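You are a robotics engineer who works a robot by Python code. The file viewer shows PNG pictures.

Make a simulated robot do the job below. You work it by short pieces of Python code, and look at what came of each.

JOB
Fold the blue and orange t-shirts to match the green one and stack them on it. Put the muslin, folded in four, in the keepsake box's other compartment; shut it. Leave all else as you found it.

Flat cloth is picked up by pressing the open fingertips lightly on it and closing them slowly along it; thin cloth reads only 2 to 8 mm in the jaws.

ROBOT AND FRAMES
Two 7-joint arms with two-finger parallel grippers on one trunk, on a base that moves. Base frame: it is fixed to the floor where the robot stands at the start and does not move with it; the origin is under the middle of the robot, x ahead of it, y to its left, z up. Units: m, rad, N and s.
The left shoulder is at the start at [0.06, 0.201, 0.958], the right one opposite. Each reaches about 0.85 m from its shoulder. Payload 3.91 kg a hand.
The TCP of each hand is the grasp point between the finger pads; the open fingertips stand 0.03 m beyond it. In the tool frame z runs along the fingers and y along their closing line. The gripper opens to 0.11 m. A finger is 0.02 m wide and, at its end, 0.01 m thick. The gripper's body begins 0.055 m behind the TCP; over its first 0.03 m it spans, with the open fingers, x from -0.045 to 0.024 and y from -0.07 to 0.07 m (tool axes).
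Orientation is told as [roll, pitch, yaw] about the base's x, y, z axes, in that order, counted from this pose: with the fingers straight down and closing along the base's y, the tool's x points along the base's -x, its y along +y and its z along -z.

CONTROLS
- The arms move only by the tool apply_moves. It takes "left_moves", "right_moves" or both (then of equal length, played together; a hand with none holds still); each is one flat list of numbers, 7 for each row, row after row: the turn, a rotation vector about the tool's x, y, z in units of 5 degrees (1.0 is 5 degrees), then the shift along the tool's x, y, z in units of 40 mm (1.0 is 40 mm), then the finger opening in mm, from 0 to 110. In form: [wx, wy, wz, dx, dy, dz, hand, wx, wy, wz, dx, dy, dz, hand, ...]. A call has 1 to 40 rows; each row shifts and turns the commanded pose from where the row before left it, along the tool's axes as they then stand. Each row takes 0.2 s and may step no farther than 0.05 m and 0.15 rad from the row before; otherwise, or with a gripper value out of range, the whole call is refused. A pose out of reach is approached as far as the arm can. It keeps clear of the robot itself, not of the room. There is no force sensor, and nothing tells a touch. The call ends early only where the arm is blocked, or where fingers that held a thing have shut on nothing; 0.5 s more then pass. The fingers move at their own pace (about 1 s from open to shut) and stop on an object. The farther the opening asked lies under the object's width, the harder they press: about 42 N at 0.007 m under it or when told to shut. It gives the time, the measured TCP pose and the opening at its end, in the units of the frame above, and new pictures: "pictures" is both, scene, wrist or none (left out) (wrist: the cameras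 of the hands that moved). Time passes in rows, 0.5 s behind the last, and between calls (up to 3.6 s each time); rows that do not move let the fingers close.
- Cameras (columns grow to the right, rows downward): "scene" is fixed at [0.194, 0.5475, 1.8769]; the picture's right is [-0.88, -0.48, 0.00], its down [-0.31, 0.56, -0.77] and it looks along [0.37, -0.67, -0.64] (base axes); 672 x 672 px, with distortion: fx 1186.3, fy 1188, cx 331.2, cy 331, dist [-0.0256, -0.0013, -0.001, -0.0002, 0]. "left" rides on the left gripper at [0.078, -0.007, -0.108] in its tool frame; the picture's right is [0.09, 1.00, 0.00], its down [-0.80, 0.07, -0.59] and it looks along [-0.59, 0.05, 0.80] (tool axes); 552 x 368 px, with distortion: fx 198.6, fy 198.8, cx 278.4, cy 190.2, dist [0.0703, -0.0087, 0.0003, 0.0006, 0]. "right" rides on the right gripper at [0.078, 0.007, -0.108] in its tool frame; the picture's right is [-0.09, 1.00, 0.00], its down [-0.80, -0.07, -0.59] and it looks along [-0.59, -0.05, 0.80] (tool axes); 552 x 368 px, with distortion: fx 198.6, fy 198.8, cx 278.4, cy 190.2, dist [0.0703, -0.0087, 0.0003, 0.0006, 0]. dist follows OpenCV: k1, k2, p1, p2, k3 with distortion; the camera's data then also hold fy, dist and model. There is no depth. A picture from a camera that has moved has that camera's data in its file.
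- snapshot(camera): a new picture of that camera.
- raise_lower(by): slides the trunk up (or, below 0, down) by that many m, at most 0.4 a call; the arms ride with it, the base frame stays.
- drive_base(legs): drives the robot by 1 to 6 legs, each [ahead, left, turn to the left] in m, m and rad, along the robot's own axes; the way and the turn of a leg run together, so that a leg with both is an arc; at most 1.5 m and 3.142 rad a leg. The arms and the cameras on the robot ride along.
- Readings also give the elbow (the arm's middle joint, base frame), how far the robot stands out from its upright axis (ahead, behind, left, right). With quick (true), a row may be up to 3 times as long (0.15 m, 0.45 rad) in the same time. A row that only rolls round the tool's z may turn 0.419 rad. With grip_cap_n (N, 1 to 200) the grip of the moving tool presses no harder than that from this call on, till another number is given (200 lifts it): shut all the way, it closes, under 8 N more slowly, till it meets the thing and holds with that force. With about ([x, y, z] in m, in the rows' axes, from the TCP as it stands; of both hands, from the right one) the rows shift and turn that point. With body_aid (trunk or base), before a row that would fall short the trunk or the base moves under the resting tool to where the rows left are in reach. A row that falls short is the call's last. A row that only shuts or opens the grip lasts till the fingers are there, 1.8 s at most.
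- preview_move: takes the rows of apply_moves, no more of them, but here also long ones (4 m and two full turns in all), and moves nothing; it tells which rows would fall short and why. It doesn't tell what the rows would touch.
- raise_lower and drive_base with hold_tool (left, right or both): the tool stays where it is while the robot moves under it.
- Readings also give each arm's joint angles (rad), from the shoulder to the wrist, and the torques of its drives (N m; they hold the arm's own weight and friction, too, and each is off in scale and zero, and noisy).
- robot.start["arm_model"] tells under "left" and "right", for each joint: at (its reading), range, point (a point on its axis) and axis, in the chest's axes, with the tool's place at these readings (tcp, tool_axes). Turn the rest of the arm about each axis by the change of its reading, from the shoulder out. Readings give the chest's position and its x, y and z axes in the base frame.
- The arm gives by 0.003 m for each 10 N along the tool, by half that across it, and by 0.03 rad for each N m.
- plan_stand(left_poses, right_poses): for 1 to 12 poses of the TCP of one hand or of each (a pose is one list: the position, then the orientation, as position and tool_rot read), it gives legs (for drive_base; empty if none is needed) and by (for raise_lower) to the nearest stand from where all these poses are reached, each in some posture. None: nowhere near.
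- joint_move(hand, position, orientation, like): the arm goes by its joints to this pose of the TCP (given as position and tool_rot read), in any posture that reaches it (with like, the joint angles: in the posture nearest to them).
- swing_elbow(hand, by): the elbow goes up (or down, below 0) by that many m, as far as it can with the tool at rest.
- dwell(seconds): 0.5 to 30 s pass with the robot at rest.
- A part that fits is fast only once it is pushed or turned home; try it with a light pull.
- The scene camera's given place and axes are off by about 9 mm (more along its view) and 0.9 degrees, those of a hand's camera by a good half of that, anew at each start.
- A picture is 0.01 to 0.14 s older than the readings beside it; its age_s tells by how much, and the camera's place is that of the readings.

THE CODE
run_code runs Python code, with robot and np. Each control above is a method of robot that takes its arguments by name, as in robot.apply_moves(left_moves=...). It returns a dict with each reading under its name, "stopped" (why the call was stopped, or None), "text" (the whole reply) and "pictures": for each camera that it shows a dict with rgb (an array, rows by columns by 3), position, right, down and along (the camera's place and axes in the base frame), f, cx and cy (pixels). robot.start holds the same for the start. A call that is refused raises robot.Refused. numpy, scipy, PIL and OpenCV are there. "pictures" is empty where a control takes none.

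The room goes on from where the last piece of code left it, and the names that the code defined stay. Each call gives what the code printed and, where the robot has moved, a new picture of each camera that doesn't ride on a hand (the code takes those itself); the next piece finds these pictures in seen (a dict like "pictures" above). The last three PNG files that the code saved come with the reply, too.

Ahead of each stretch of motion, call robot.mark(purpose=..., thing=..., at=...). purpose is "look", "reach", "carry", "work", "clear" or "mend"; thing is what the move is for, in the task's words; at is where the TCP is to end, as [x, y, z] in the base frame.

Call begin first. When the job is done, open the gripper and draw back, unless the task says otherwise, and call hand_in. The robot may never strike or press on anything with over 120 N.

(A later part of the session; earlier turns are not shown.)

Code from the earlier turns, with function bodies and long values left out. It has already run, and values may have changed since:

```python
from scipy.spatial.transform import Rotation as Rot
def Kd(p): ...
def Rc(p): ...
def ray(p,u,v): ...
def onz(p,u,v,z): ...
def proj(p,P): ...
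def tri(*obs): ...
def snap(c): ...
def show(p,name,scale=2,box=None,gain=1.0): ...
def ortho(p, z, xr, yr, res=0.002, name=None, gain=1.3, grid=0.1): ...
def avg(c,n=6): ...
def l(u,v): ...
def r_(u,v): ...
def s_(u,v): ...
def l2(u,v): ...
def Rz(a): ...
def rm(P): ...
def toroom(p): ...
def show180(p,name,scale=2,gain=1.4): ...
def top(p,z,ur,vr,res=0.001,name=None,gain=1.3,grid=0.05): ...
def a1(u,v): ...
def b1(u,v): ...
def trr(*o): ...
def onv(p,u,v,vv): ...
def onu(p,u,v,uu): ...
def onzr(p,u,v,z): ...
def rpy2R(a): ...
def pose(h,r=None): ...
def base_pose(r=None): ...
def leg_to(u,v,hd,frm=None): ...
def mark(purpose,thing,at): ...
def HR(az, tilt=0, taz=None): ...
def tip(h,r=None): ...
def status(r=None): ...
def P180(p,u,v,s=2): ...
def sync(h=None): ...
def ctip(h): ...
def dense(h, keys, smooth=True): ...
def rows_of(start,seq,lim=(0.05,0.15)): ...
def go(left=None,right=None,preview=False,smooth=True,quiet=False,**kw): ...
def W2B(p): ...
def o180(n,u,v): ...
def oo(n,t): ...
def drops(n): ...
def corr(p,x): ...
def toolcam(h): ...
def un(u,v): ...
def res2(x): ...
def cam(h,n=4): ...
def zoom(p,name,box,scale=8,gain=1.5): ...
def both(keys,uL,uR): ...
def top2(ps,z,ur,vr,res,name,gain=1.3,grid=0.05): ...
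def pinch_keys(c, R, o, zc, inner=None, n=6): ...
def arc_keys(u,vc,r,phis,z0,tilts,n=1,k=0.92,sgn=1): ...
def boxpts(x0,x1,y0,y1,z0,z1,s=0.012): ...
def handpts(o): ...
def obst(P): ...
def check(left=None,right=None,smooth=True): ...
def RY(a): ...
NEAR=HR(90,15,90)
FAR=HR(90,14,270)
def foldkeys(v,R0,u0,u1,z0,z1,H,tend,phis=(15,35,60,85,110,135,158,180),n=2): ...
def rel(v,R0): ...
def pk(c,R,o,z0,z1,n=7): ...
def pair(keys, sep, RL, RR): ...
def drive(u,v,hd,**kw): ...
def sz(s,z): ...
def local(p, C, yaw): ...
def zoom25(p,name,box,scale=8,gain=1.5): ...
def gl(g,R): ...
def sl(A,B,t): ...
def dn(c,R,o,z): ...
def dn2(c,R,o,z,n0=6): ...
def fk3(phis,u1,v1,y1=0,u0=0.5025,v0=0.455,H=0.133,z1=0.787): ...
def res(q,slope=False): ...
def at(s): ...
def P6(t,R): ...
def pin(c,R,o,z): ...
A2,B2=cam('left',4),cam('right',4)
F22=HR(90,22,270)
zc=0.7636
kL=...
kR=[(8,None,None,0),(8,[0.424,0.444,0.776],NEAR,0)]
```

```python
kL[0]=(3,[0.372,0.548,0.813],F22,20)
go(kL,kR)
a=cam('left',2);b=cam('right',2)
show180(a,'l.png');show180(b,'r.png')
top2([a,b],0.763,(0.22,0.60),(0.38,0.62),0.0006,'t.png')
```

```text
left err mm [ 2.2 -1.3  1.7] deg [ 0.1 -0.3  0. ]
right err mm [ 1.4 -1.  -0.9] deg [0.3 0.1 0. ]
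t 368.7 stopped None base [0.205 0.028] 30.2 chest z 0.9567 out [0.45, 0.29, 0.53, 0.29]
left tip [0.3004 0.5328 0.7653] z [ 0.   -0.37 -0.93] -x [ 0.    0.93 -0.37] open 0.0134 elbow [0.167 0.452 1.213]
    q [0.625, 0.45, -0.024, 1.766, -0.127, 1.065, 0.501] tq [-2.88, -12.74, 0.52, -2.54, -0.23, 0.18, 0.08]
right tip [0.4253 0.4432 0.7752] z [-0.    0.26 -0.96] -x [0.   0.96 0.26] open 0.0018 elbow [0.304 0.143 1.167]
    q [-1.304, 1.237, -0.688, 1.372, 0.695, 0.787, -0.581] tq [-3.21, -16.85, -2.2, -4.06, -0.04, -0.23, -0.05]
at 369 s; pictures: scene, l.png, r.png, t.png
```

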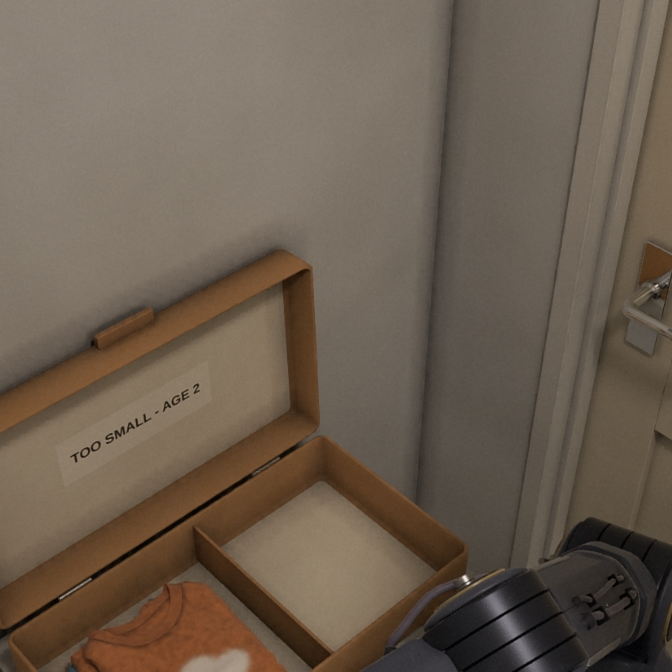

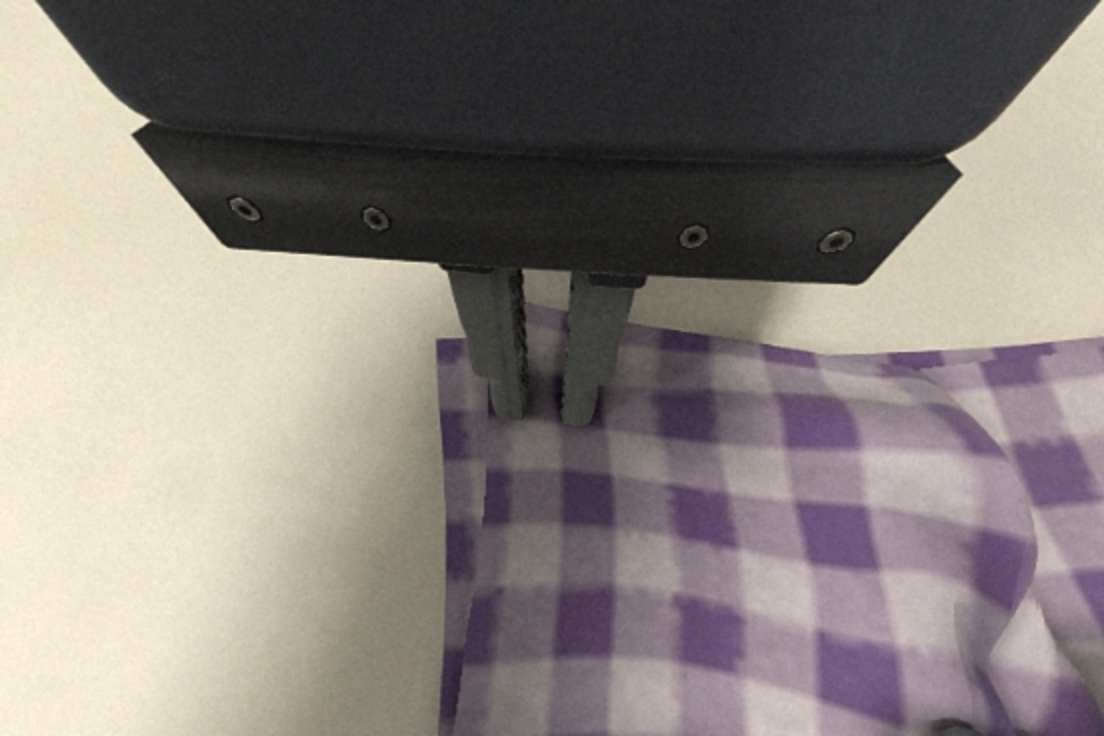

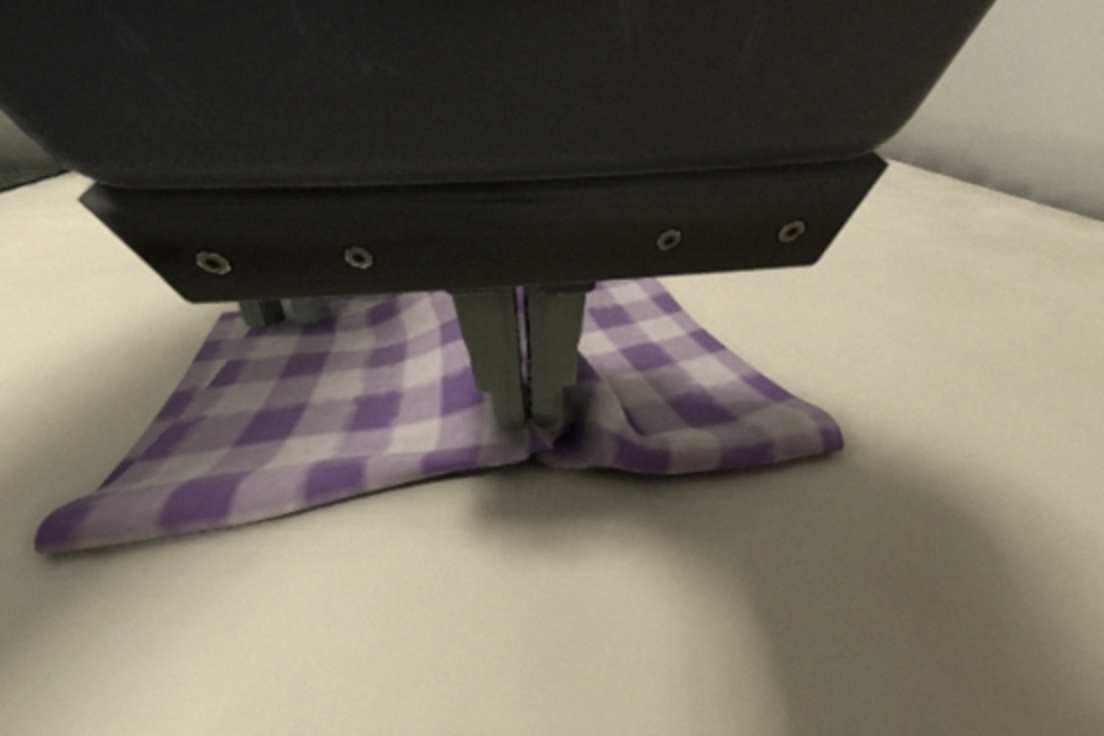

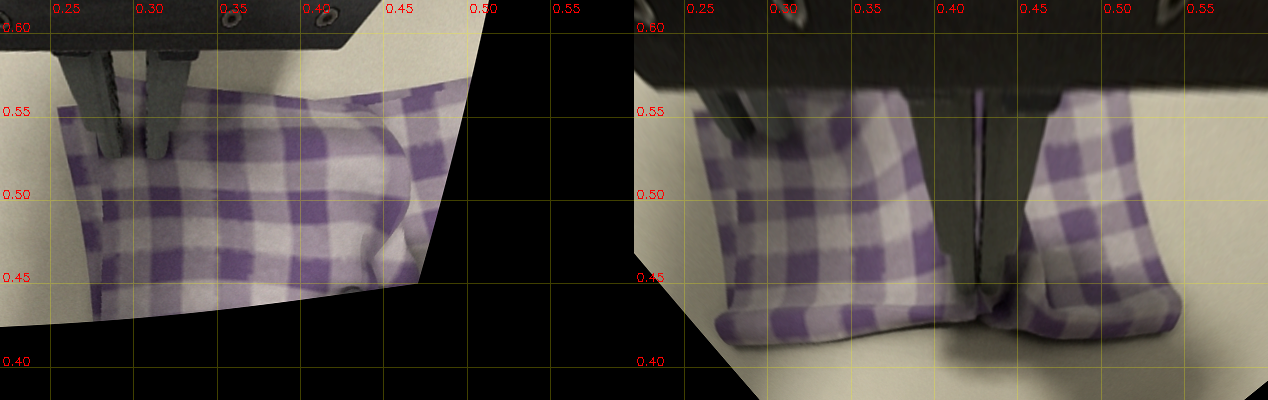

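```python
mark('mend','muslin',[0.548,0.538,zc])
kL=[(2,[0.302,0.538,0.785],F22,14),(3,[0.36,0.555,0.82],F22,14),(3,[0.46,0.555,0.82],F22,14),(2,[0.494,0.545,0.785],F22,14),(2,[0.495,0.543,zc],F22,14),(1,[0.495,0.543,zc],F22,14),(8,[0.551,0.539,zc],F22,14),(3,[0.549,0.545,0.80],F22,24)]
check(kL,None)
r=go(kL,None,preview=True)
if 'every row' in r['text']:
    go(kL,None)
    a=cam('left',2);b=cam('right',2)
    show180(a,'l.png');show180(b,'r.png')
    top2([a,b],0.763,(0.22,0.60),(0.38,0.62),0.0006,'t.png')
```

```text
hands (0.039, 11) {}
every row is in reach
left err mm [ 1.2 -1.5  0.3] deg [-0.1 -0.   0.1]
t 373.9 stopped None base [0.205 0.028] 30.2 chest z 0.9574 out [0.65, 0.29, 0.4, 0.29]
left tip [0.5502 0.5434 0.8003] z [ 0.   -0.38 -0.93] -x [-0.    0.93 -0.38] open 0.0235 elbow [0.307 0.473 1.14 ]
    q [0.246, 0.874, 0.065, 1.049, -0.101, 1.4, 0.908] tq [-6.86, -19.54, 2.35, -5.23, 0.46, 0.31, 0.05]
right tip [0.4257 0.4429 0.7748] z [-0.    0.26 -0.97] -x [0.   0.97 0.26] open 0.0017 elbow [0.304 0.143 1.167]
    q [-1.304, 1.237, -0.686, 1.375, 0.695, 0.784, -0.583] tq [-3.26, -16.51, -1.99, -4.85, 0.01, -0.23, -0.03]
at 374 s; pictures: scene, l.png, r.png, t.png
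```

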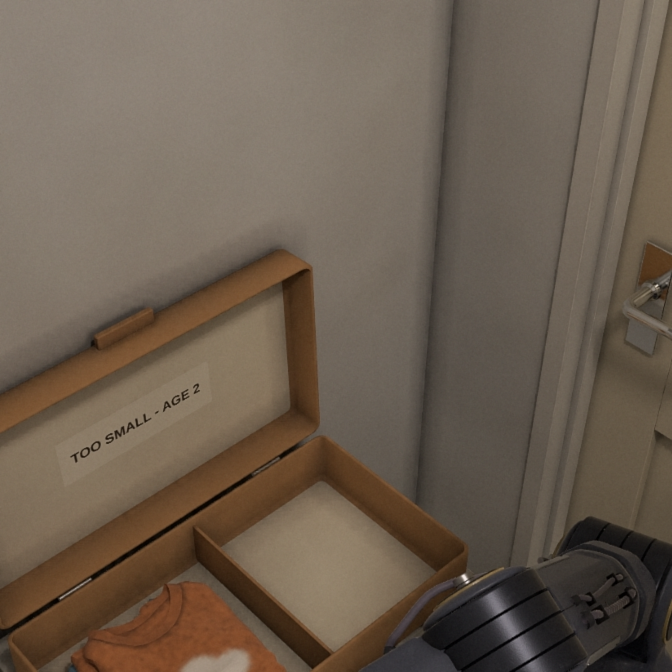

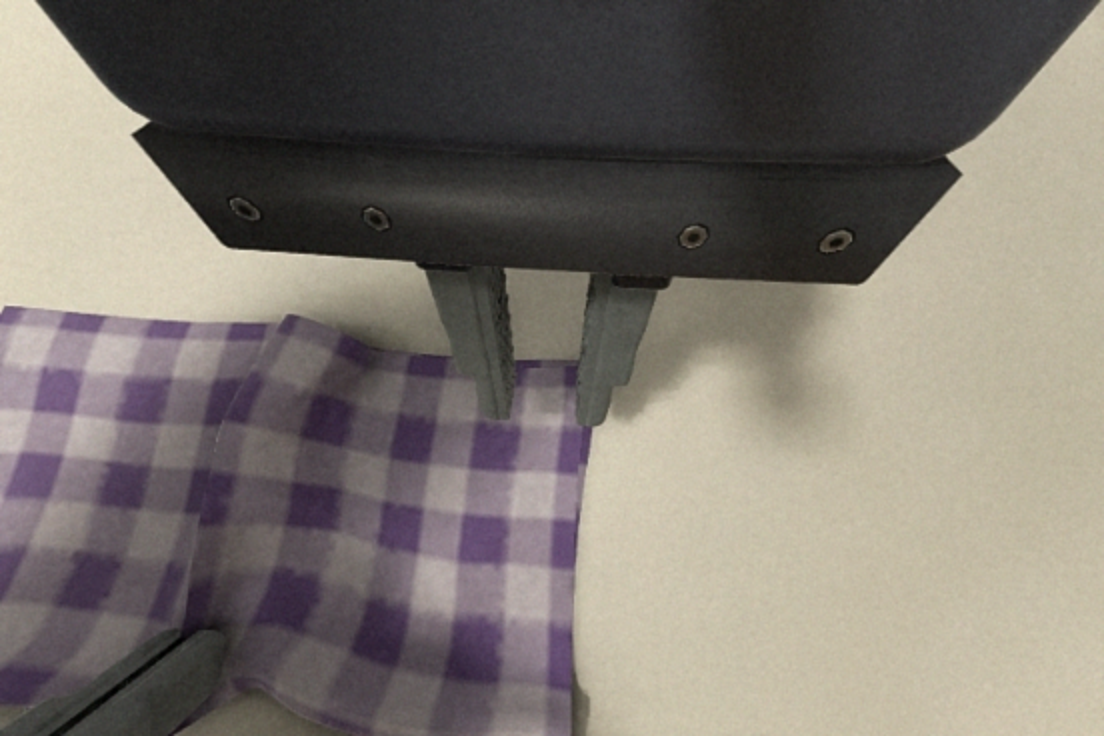

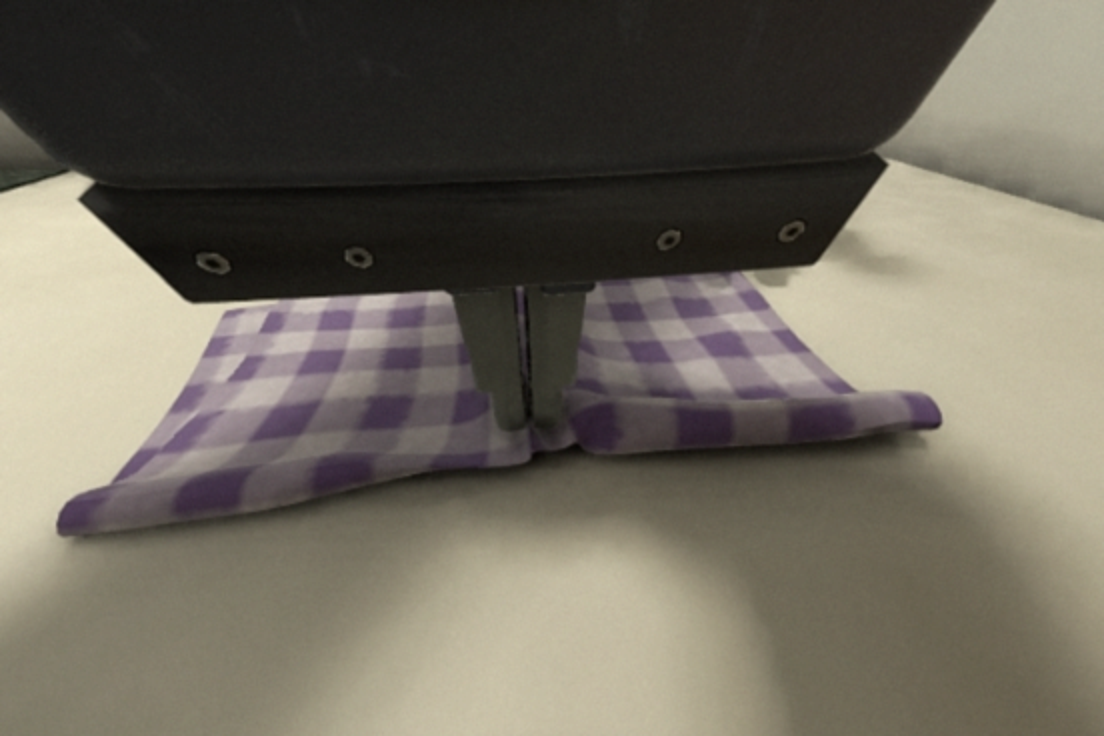

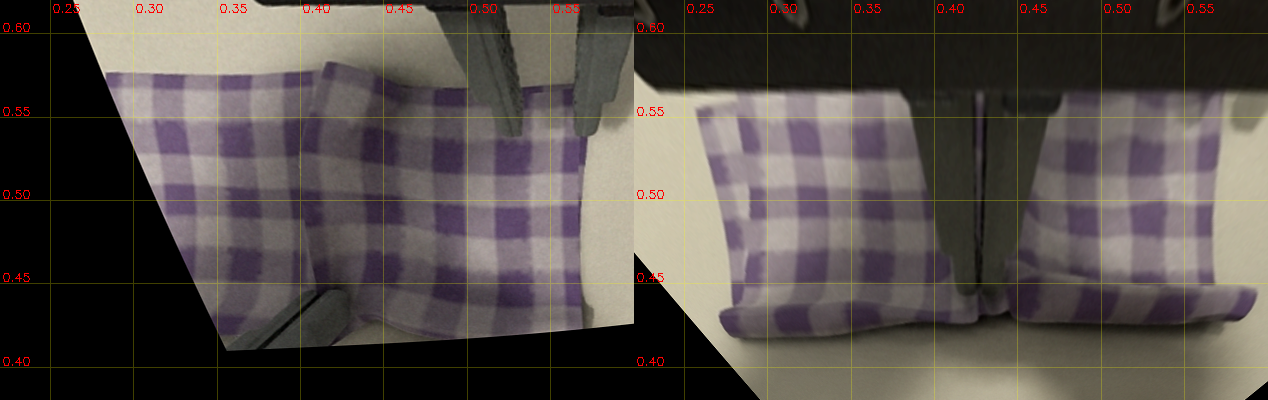

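```python
mark('mend','muslin',[0.421,0.541,0.763])
c=(0.421,0.542);zc=0.7630
kL=[(2,[0.51,0.55,0.815],F22,50),(3,[0.428,0.545,0.805],F22,68),(2,[*c,0.778],F22,68),(2,[*c,zc],F22,68),(1,[*c,zc],F22,68),(12,[*c,zc],F22,8),(1,None,None,0),(2,None,None,0)]
check(kL,None)
r=go(kL,None,preview=True)
if 'every row' in r['text']:
    go(kL,None)
    a=cam('left',2);b=cam('right',2)
    show180(a,'l.png');show180(b,'r.png')
    top2([a,b],0.763,(0.22,0.60),(0.38,0.62),0.0006,'t.png')
```

```text
hands (0.036, 24) {}
every row is in reach
left err mm [ 0.9 -1.3  2.2] deg [-0.  -0.4  0.1]
t 385.2 stopped None base [0.205 0.028] 30.2 chest z 0.9575 out [0.54, 0.29, 0.47, 0.29]
left tip [0.4221 0.5407 0.7652] z [ 0.01 -0.37 -0.93] -x [ 0.    0.93 -0.37] open 0.0031 elbow [0.228 0.477 1.179]
    q [0.45, 0.653, 0.052, 1.501, -0.126, 1.154, 0.735] tq [-4.02, -14.77, 1.16, -2.8, -0.09, 0.17, 0.05]
right tip [0.4257 0.4428 0.7748] z [-0.    0.26 -0.97] -x [0.   0.97 0.26] open 0.0017 elbow [0.305 0.143 1.167]
    q [-1.302, 1.237, -0.686, 1.375, 0.696, 0.784, -0.583] tq [-3.31, -16.6, -2.13, -4.63, -0.05, -0.24, -0.06]
at 385 s; pictures: scene, l.png, r.png, t.png
```

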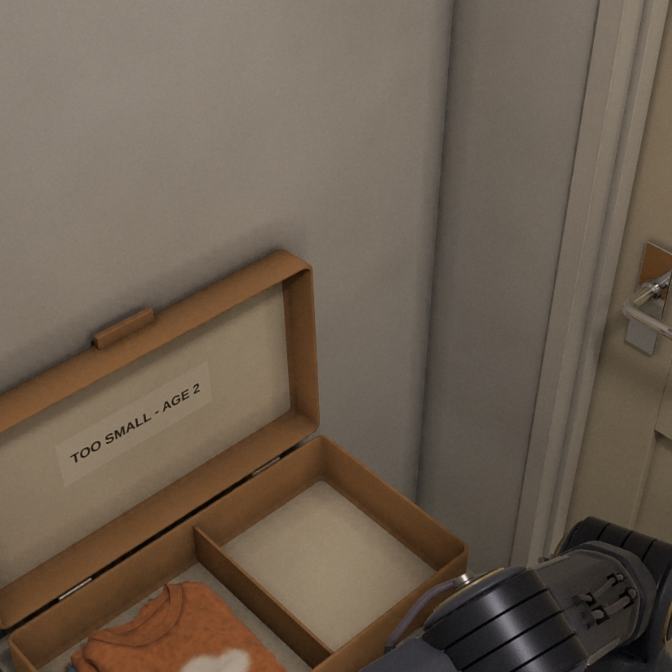

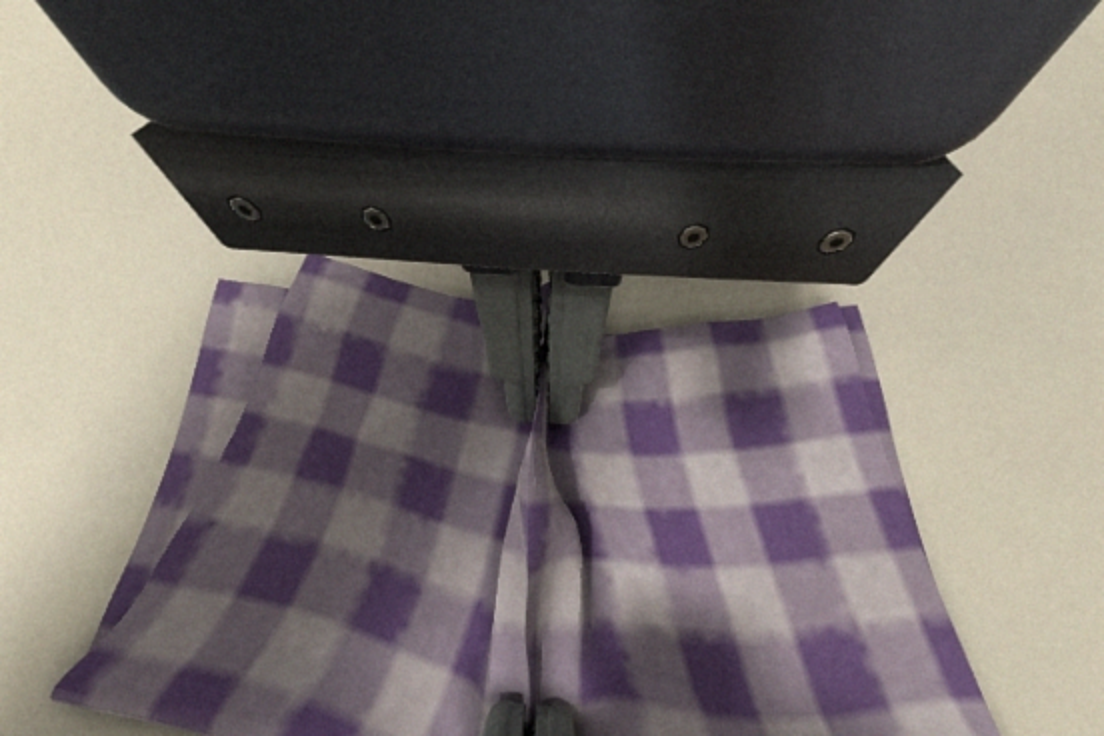

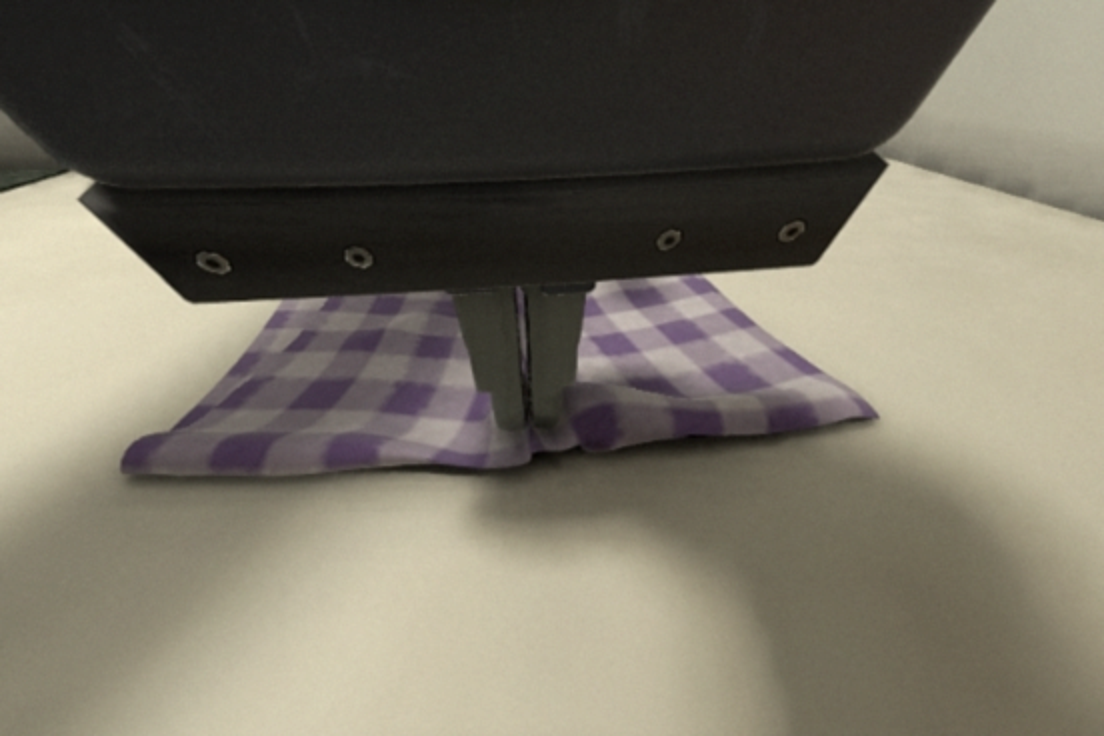

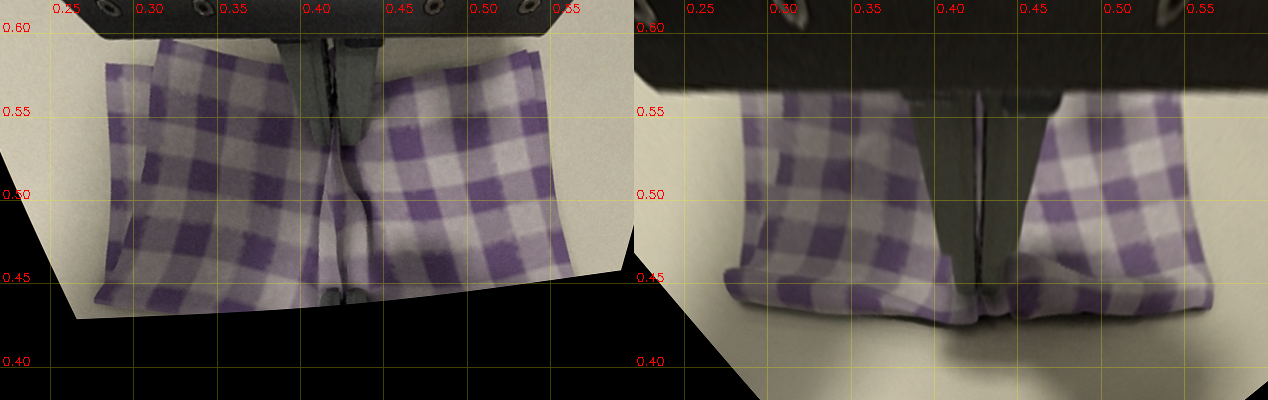

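```python
Rt=Rot.from_rotvec([0,np.radians(0.7),0]).as_matrix()@F22
print('finger heights at +/-50mm',[(Rt@np.array([0,s,0]))[[0,2]].round(4) for s in (0.05,-0.05)])
mark('mend','muslin',[*c,zc])
kL=[(1,[*c,zc],Rt,8),(9,[0.420,c[1],zc],Rt,68),(6,[0.407,c[1],zc],Rt,98)]
go(kL,None,smooth=False)
a=cam('left',2);b=cam('right',2)
show180(a,'l.png')
top2([a,b],0.763,(0.22,0.60),(0.38,0.62),0.0006,'t.png')
```

```text
finger heights at +/-50mm [array([-0.05  ,  0.0006]), array([ 0.05  , -0.0006])]
left err mm [ 2.3 -1.3  2.2] deg [-0.  -0.6 -0.1]
t 389.0 stopped None base [0.205 0.028] 30.2 chest z 0.9576 out [0.53, 0.29, 0.48, 0.29]
left tip [0.4095 0.5407 0.7652] z [-0.   -0.37 -0.93] -x [ 0.    0.93 -0.37] open 0.0975 elbow [0.222 0.475 1.183]
    q [0.463, 0.635, 0.044, 1.525, -0.129, 1.152, 0.717] tq [-2.98, -14.06, 0.35, -2.33, -0.45, 0.23, 0.1]
right tip [0.4256 0.4428 0.775 ] z [-0.    0.26 -0.96] -x [0.   0.96 0.26] open 0.0017 elbow [0.305 0.143 1.167]
    q [-1.302, 1.237, -0.686, 1.374, 0.696, 0.784, -0.583] tq [-3.52, -16.3, -2.02, -4.69, -0.05, -0.29, 0.0]
at 389 s; pictures: scene, l.png, t.png
```

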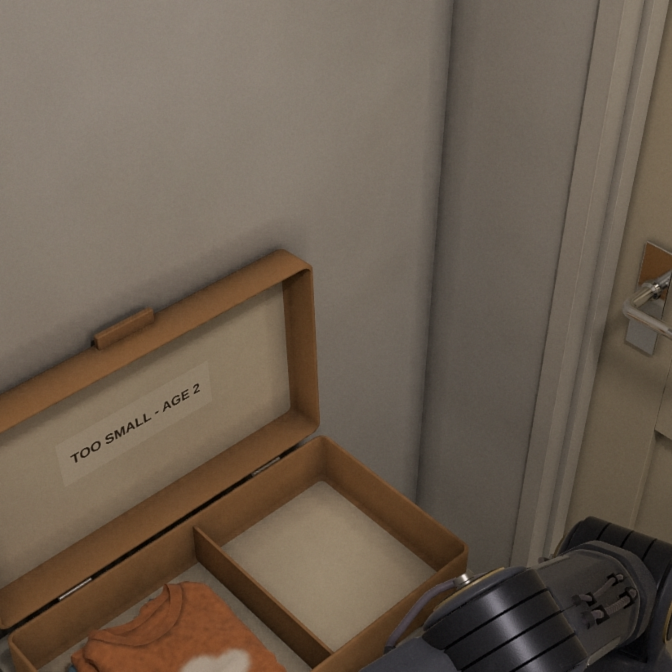

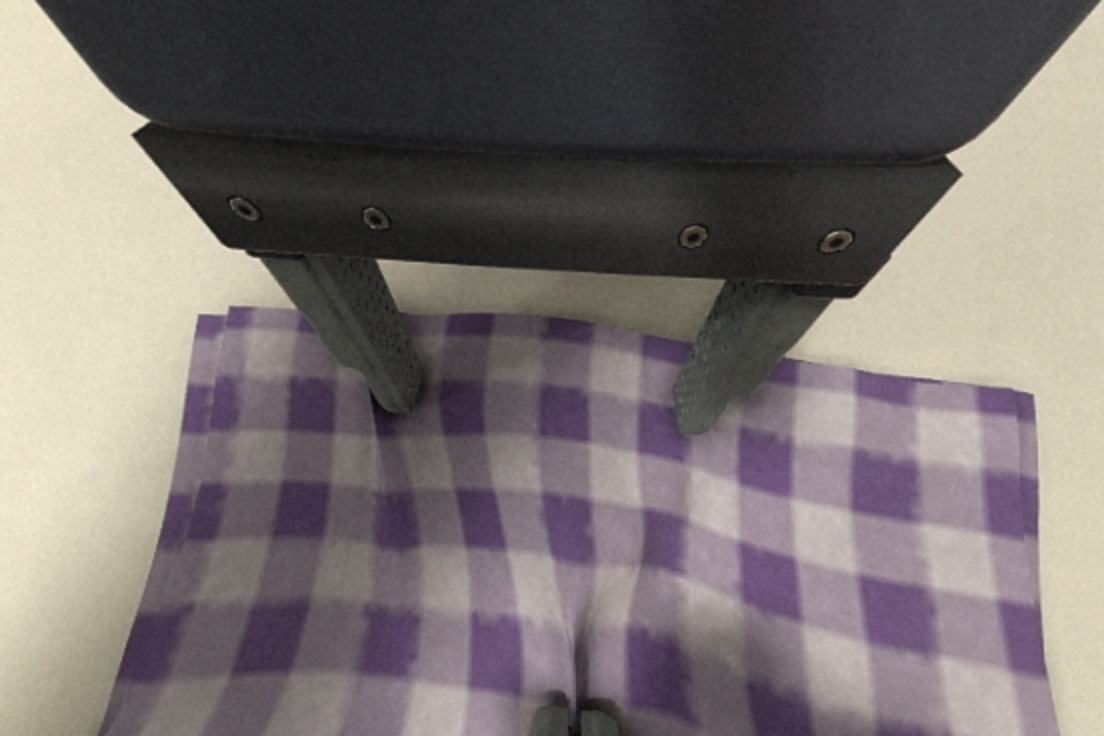

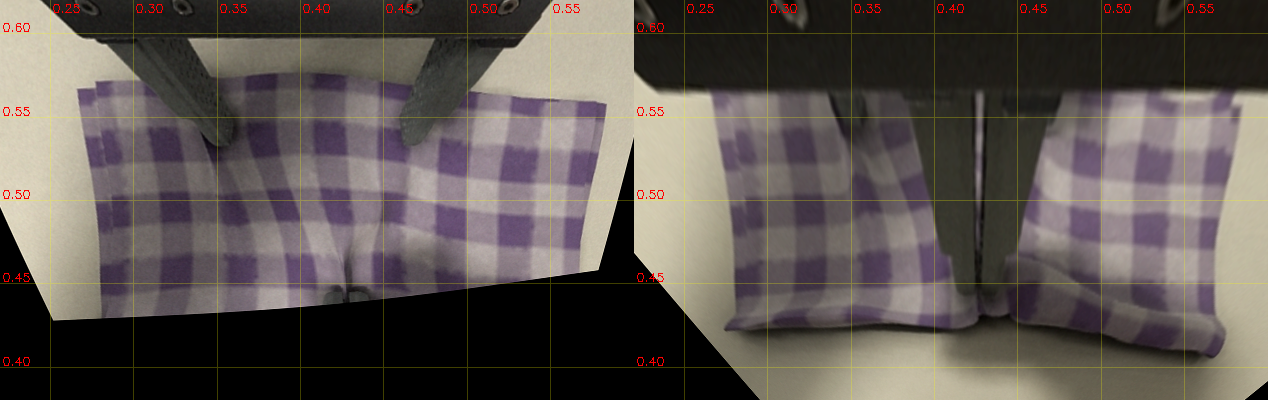

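```python
c=(0.424,0.543)
mark('mend','muslin',[*c,zc])
kL=[(2,[0.409,0.542,0.778],F22,98),(3,[*c,0.78],F22,64)]
go(kL,None,quiet=True)
a=cam('left',2)
show180(a,'l.png')
for nm,xy in dict(botL=(0,0)).items(): pass
top(a,0.763,(0.22,0.62),(0.42,0.62),0.0004,'t.png')
```

```text
at 390 s; pictures: scene, l.png, t.png
```

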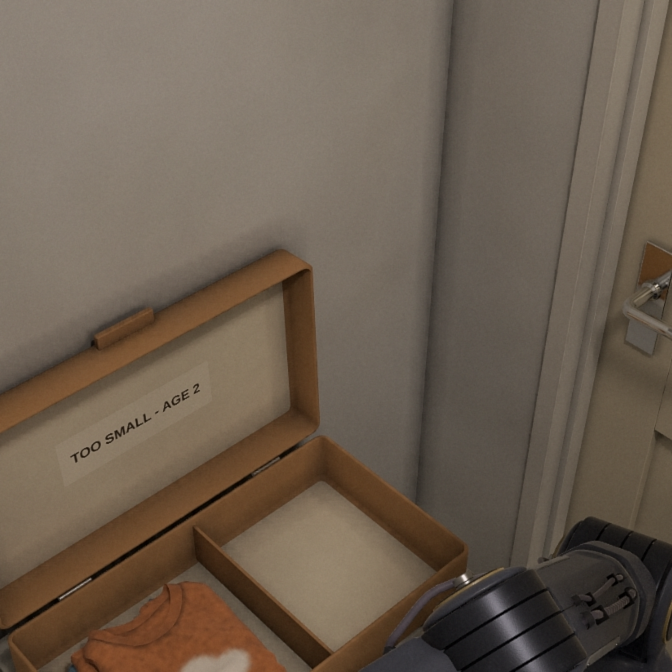

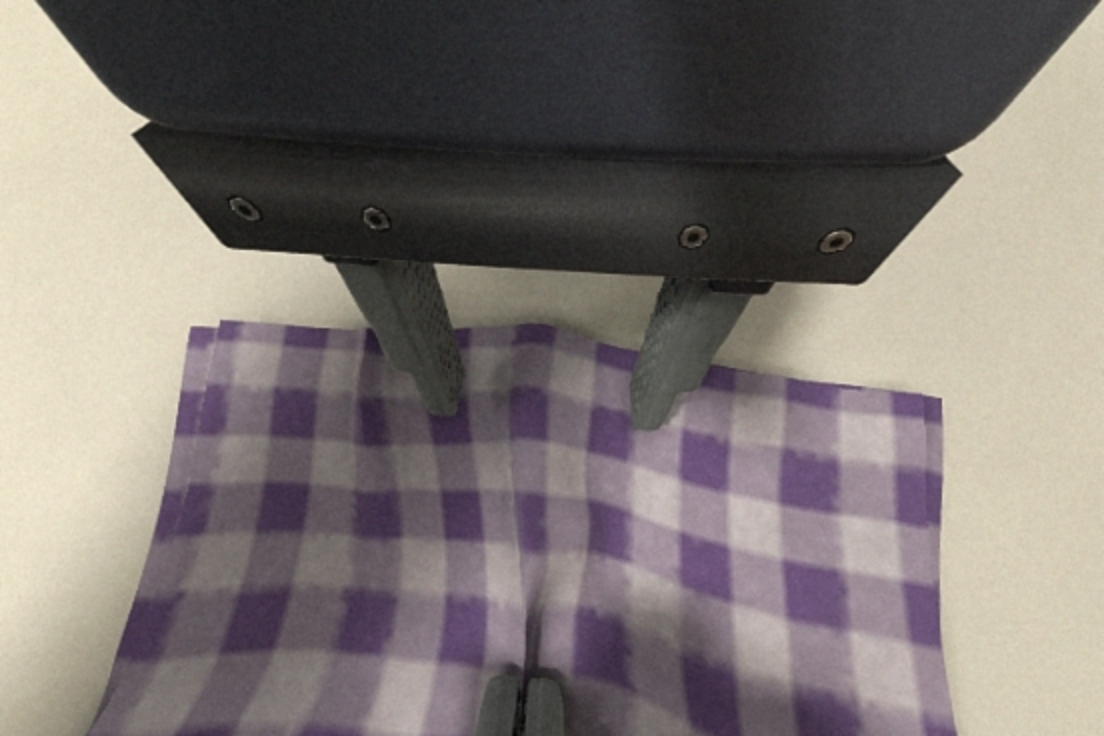

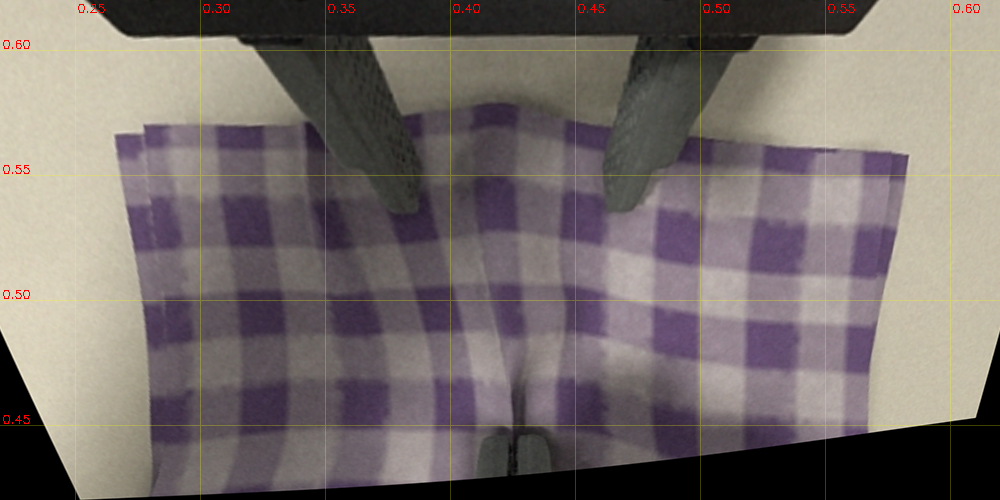

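```python
c=(0.4235,0.543)
kL=[(2,[*c,zc],F22,64),(1,[*c,zc],F22,64),(11,[*c,zc],F22,8),(1,None,None,0),(2,None,None,0)]
go(kL,None)
a=cam('left',2);b=cam('right',2)
show180(a,'l.png')
top2([a,b],0.763,(0.22,0.60),(0.38,0.62),0.0006,'t.png')
```

```text
left err mm [ 1.1 -1.1  2.2] deg [-0.1  0.  -0.1]
t 395.9 stopped None base [0.205 0.028] 30.2 chest z 0.9575 out [0.55, 0.29, 0.47, 0.29]
left tip [0.4246 0.5419 0.7652] z [-0.   -0.38 -0.93] -x [ 0.    0.93 -0.38] open 0.0078 elbow [0.231 0.477 1.178]
    q [0.438, 0.663, 0.042, 1.484, -0.122, 1.168, 0.735] tq [-4.3, -15.26, 1.3, -3.39, 0.0, -0.16, 0.05]
right tip [0.4257 0.4428 0.7748] z [-0.    0.26 -0.97] -x [0.   0.97 0.26] open 0.0017 elbow [0.305 0.143 1.167]
    q [-1.302, 1.237, -0.686, 1.375, 0.696, 0.784, -0.583] tq [-3.24, -16.65, -1.99, -4.56, 0.01, -0.26, -0.01]
at 396 s; pictures: scene, l.png, t.png
```

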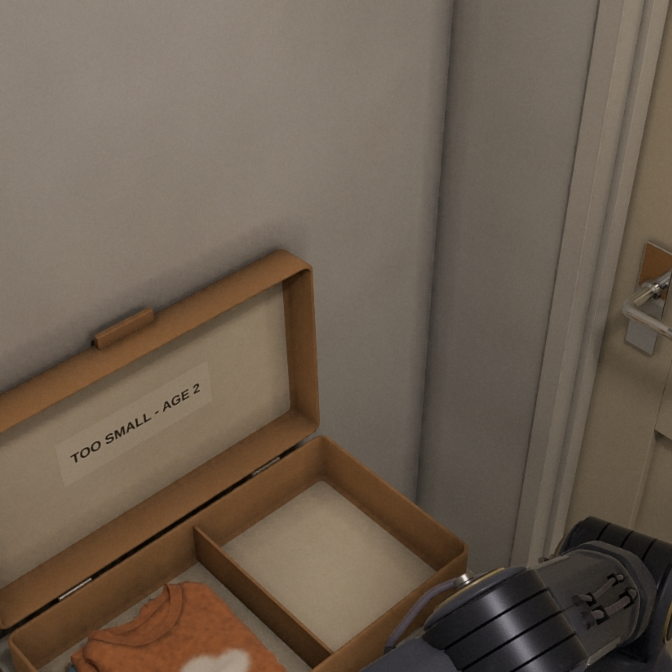

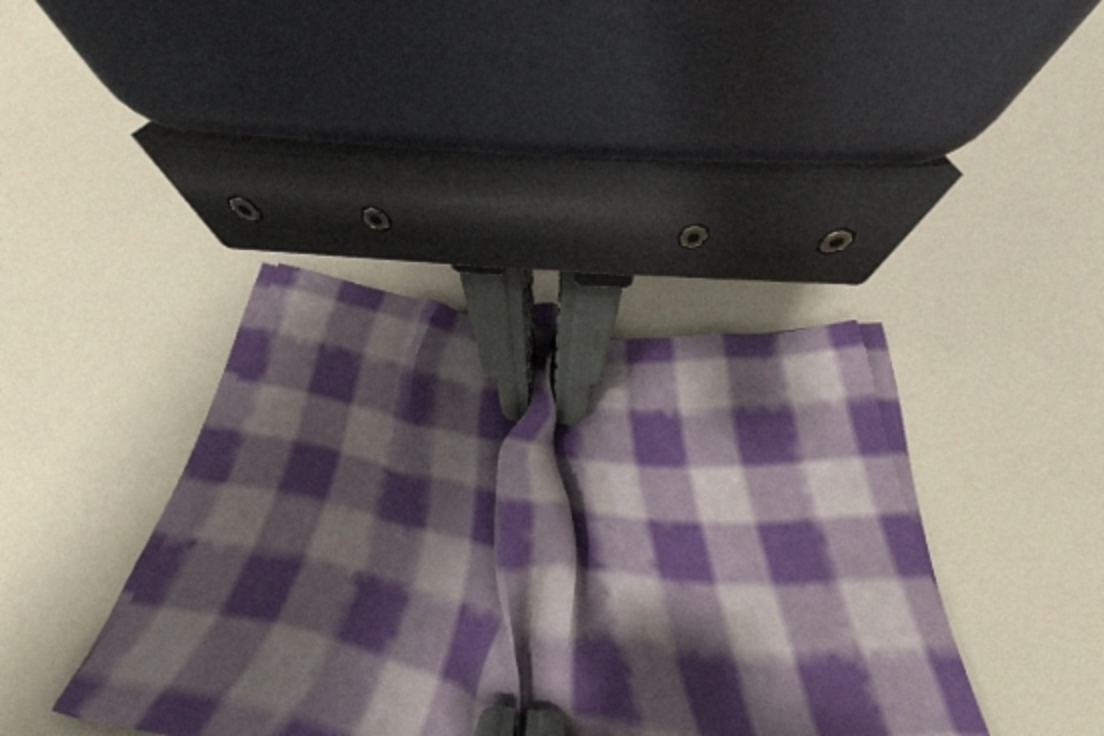

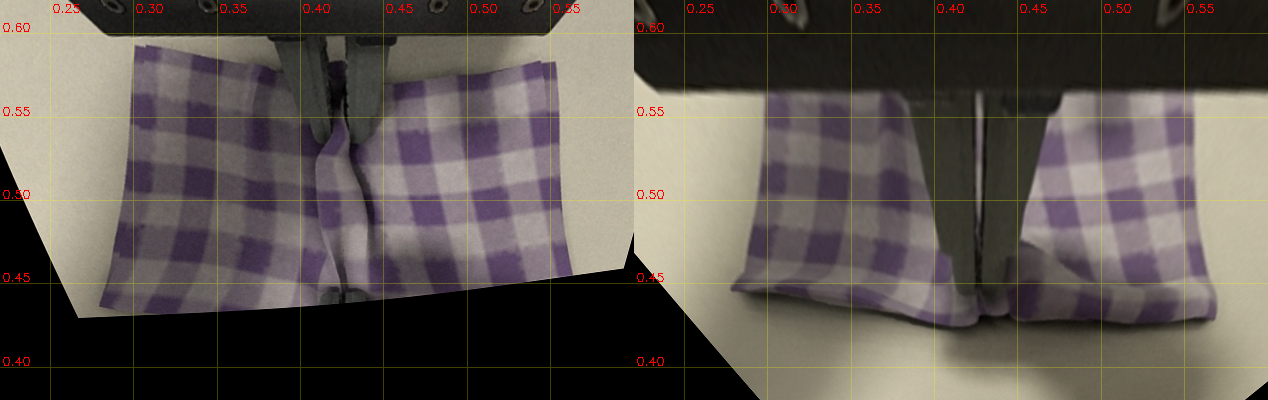

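```python
mark('work','muslin',[0.424,0.543,0.845])
kL=[(2,[0.424,0.543,0.778],F22,0),(5,[0.424,0.543,0.845],F22,0)]
kR=[(2,[0.424,0.444,0.787],NEAR,0),(5,[0.424,0.444,0.862],NEAR,0)]
check(kL,kR)
go(kL,kR)
a=cam('left',2);b=cam('right',2)
show180(a,'l.png');show180(b,'r.png')
```

```text
hands (0.036, 6) {}
left err mm [ 0.7 -1.6  0.3] deg [-0.   0.1 -0.1]
right err mm [ 1.  -1.4 -0.5] deg [0.2 0.1 0. ]
t 397.8 stopped None base [0.205 0.028] 30.2 chest z 0.9567 out [0.54, 0.29, 0.47, 0.29]
left tip [0.4246 0.5414 0.8453] z [-0.   -0.37 -0.93] -x [ 0.    0.93 -0.37] open 0.003 elbow [0.213 0.45  1.209]
    q [0.386, 0.529, 0.051, 1.435, -0.105, 1.353, 0.77] tq [-4.56, -15.82, 2.26, -4.9, 0.42, 0.37, -0.02]
right tip [0.425  0.4427 0.8615] z [-0.    0.26 -0.97] -x [0.   0.97 0.26] open 0.0017 elbow [0.299 0.114 1.197]
    q [-1.356, 1.122, -0.773, 1.302, 0.623, 0.983, -0.508] tq [-2.89, -15.68, -2.24, -5.42, 0.0, -0.27, -0.02]
at 398 s; pictures: scene, l.png, r.png
```

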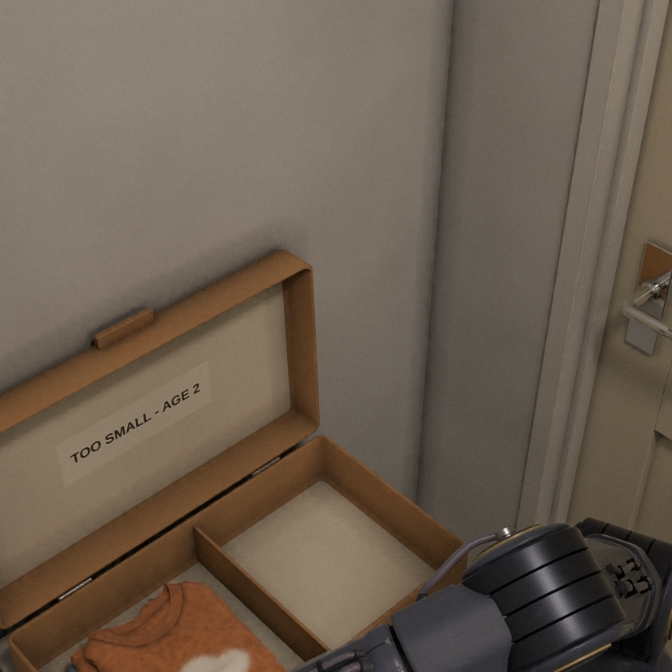

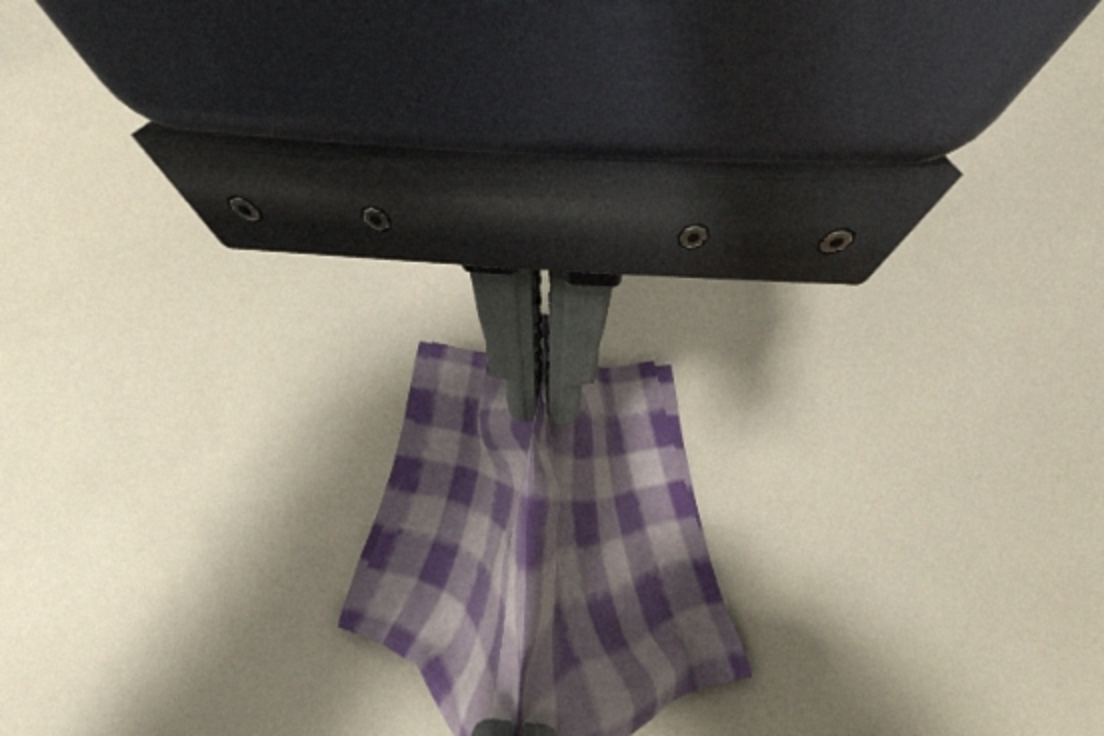

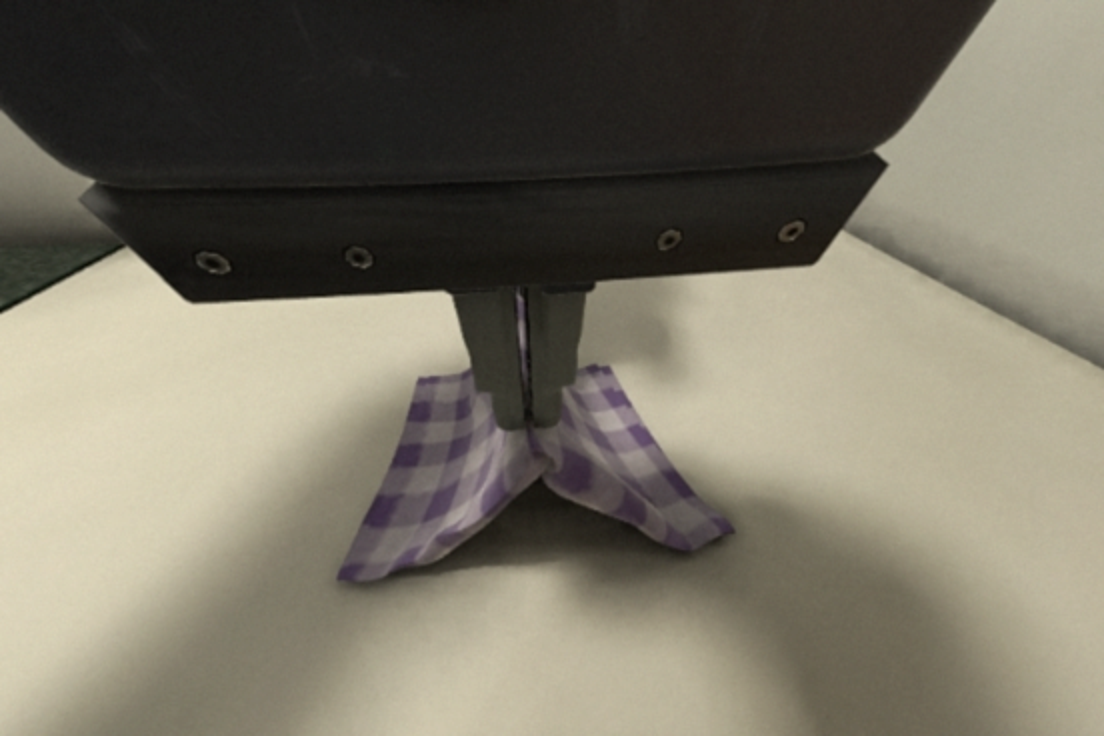

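```python
def pr(keys,RL=F22,RR=NEAR):
    # keys: (n, centre, lean, dz (right higher), du (left further back), opening)
    L=[];R=[]
    for n,c,lean,dz,du,o in keys:
        d=np.array([du/2,0.0495,-dz/2])
        L.append((n,np.array(c)+d,RY(lean)@RL,o));R.append((n,np.array(c)-d,RY(lean)@RR,o))
    return L,R
VB=-0.033
ks=[(6,(0.426,0.4935,0.955),3,0.018,0,0),(3,(0.45,0.45,1.01),8,0.018,0,0),(6,(0.55,0.27,1.025),14,0.018,0,0),(6,(0.64,0.07,1.025),18,0.018,0,0),(4,(0.675,VB,1.015),20,0.018,0,0)]
kL,kR=pr(ks)
check(kL,kR)
ks2=ks+[(4,(0.745,VB,0.94),28,0.018,0,0),(3,(0.72,VB,0.895),28,0.018,0,0),(4,(0.63,VB,0.82),18,0.01,0.01,0),(2,(0.615,VB,0.79),10,0.0,0.018,0)]
check(*pr(ks2))
r=go(*pr(ks2),preview=True,smooth=False)
```

```text
hands (0.036, 20) {}
hands (0.036, 30) {('left', 'lid'): (0.035, 28), ('right', 'lid'): (0.038, 28), ('right', 'boxR'): (0.015, 37), ('left', 'div'): (0.023, 37), ('left', 'boxF'): (0.011, 37), ('right', 'boxF'): (0.019, 37)}
every row is in reach
at 398 s; pictures: scene
```

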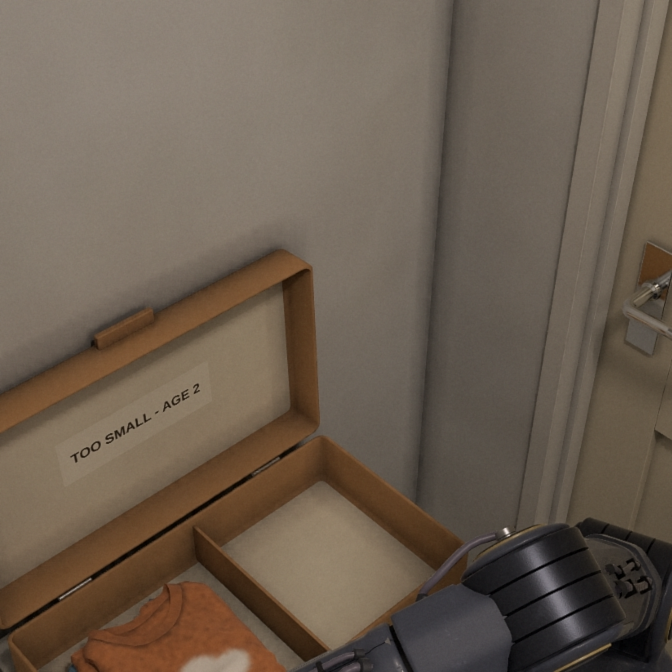

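```python
ks=[(6,(0.426,0.4935,0.955),3,0.018,0,0),(3,(0.45,0.45,1.01),8,0.018,0,0),(7,(0.55,0.27,1.025),14,0.018,0,0),(7,(0.64,0.07,1.025),18,0.018,0,0),(5,(0.675,VB,1.015),20,0.018,0,0)]
kL,kR=pr(ks)
mark('carry','muslin',[0.675,VB,1.015])
go(kL,kR)
a=cam('left',2);b=cam('right',2)
show180(a,'l.png');show180(b,'r.png')
```

```text
left err mm [ 0.7 -1.7 -0.5] deg [ 0.   0.2 -0.2]
right err mm [ 1.9 -1.4 -2.4] deg [0.1 0.  0.1]
t 404.6 stopped None base [0.205 0.028] 30.2 chest z 0.9576 out [0.45, 0.29, 0.3, 0.43]
left tip [0.6756 0.0148 1.0054] z [ 0.31 -0.38 -0.87] -x [ 0.13  0.93 -0.35] open 0.003 elbow [0.337 0.269 1.241]
    q [-0.716, 0.757, 0.314, 1.248, -0.227, 0.993, 1.998] tq [-3.85, -16.76, 2.82, -6.17, 0.35, -0.62, 0.02]
right tip [ 0.6768 -0.0839  1.0216] z [ 0.33  0.26 -0.91] -x [-0.09  0.97  0.25] open 0.0017 elbow [ 0.294 -0.098  1.289]
    q [-1.845, 0.51, -2.491, 1.937, 0.379, 1.119, -1.881] tq [-1.58, 2.01, 0.39, -6.26, 0.25, -0.36, -0.04]
at 405 s; pictures: scene, l.png, r.png
```

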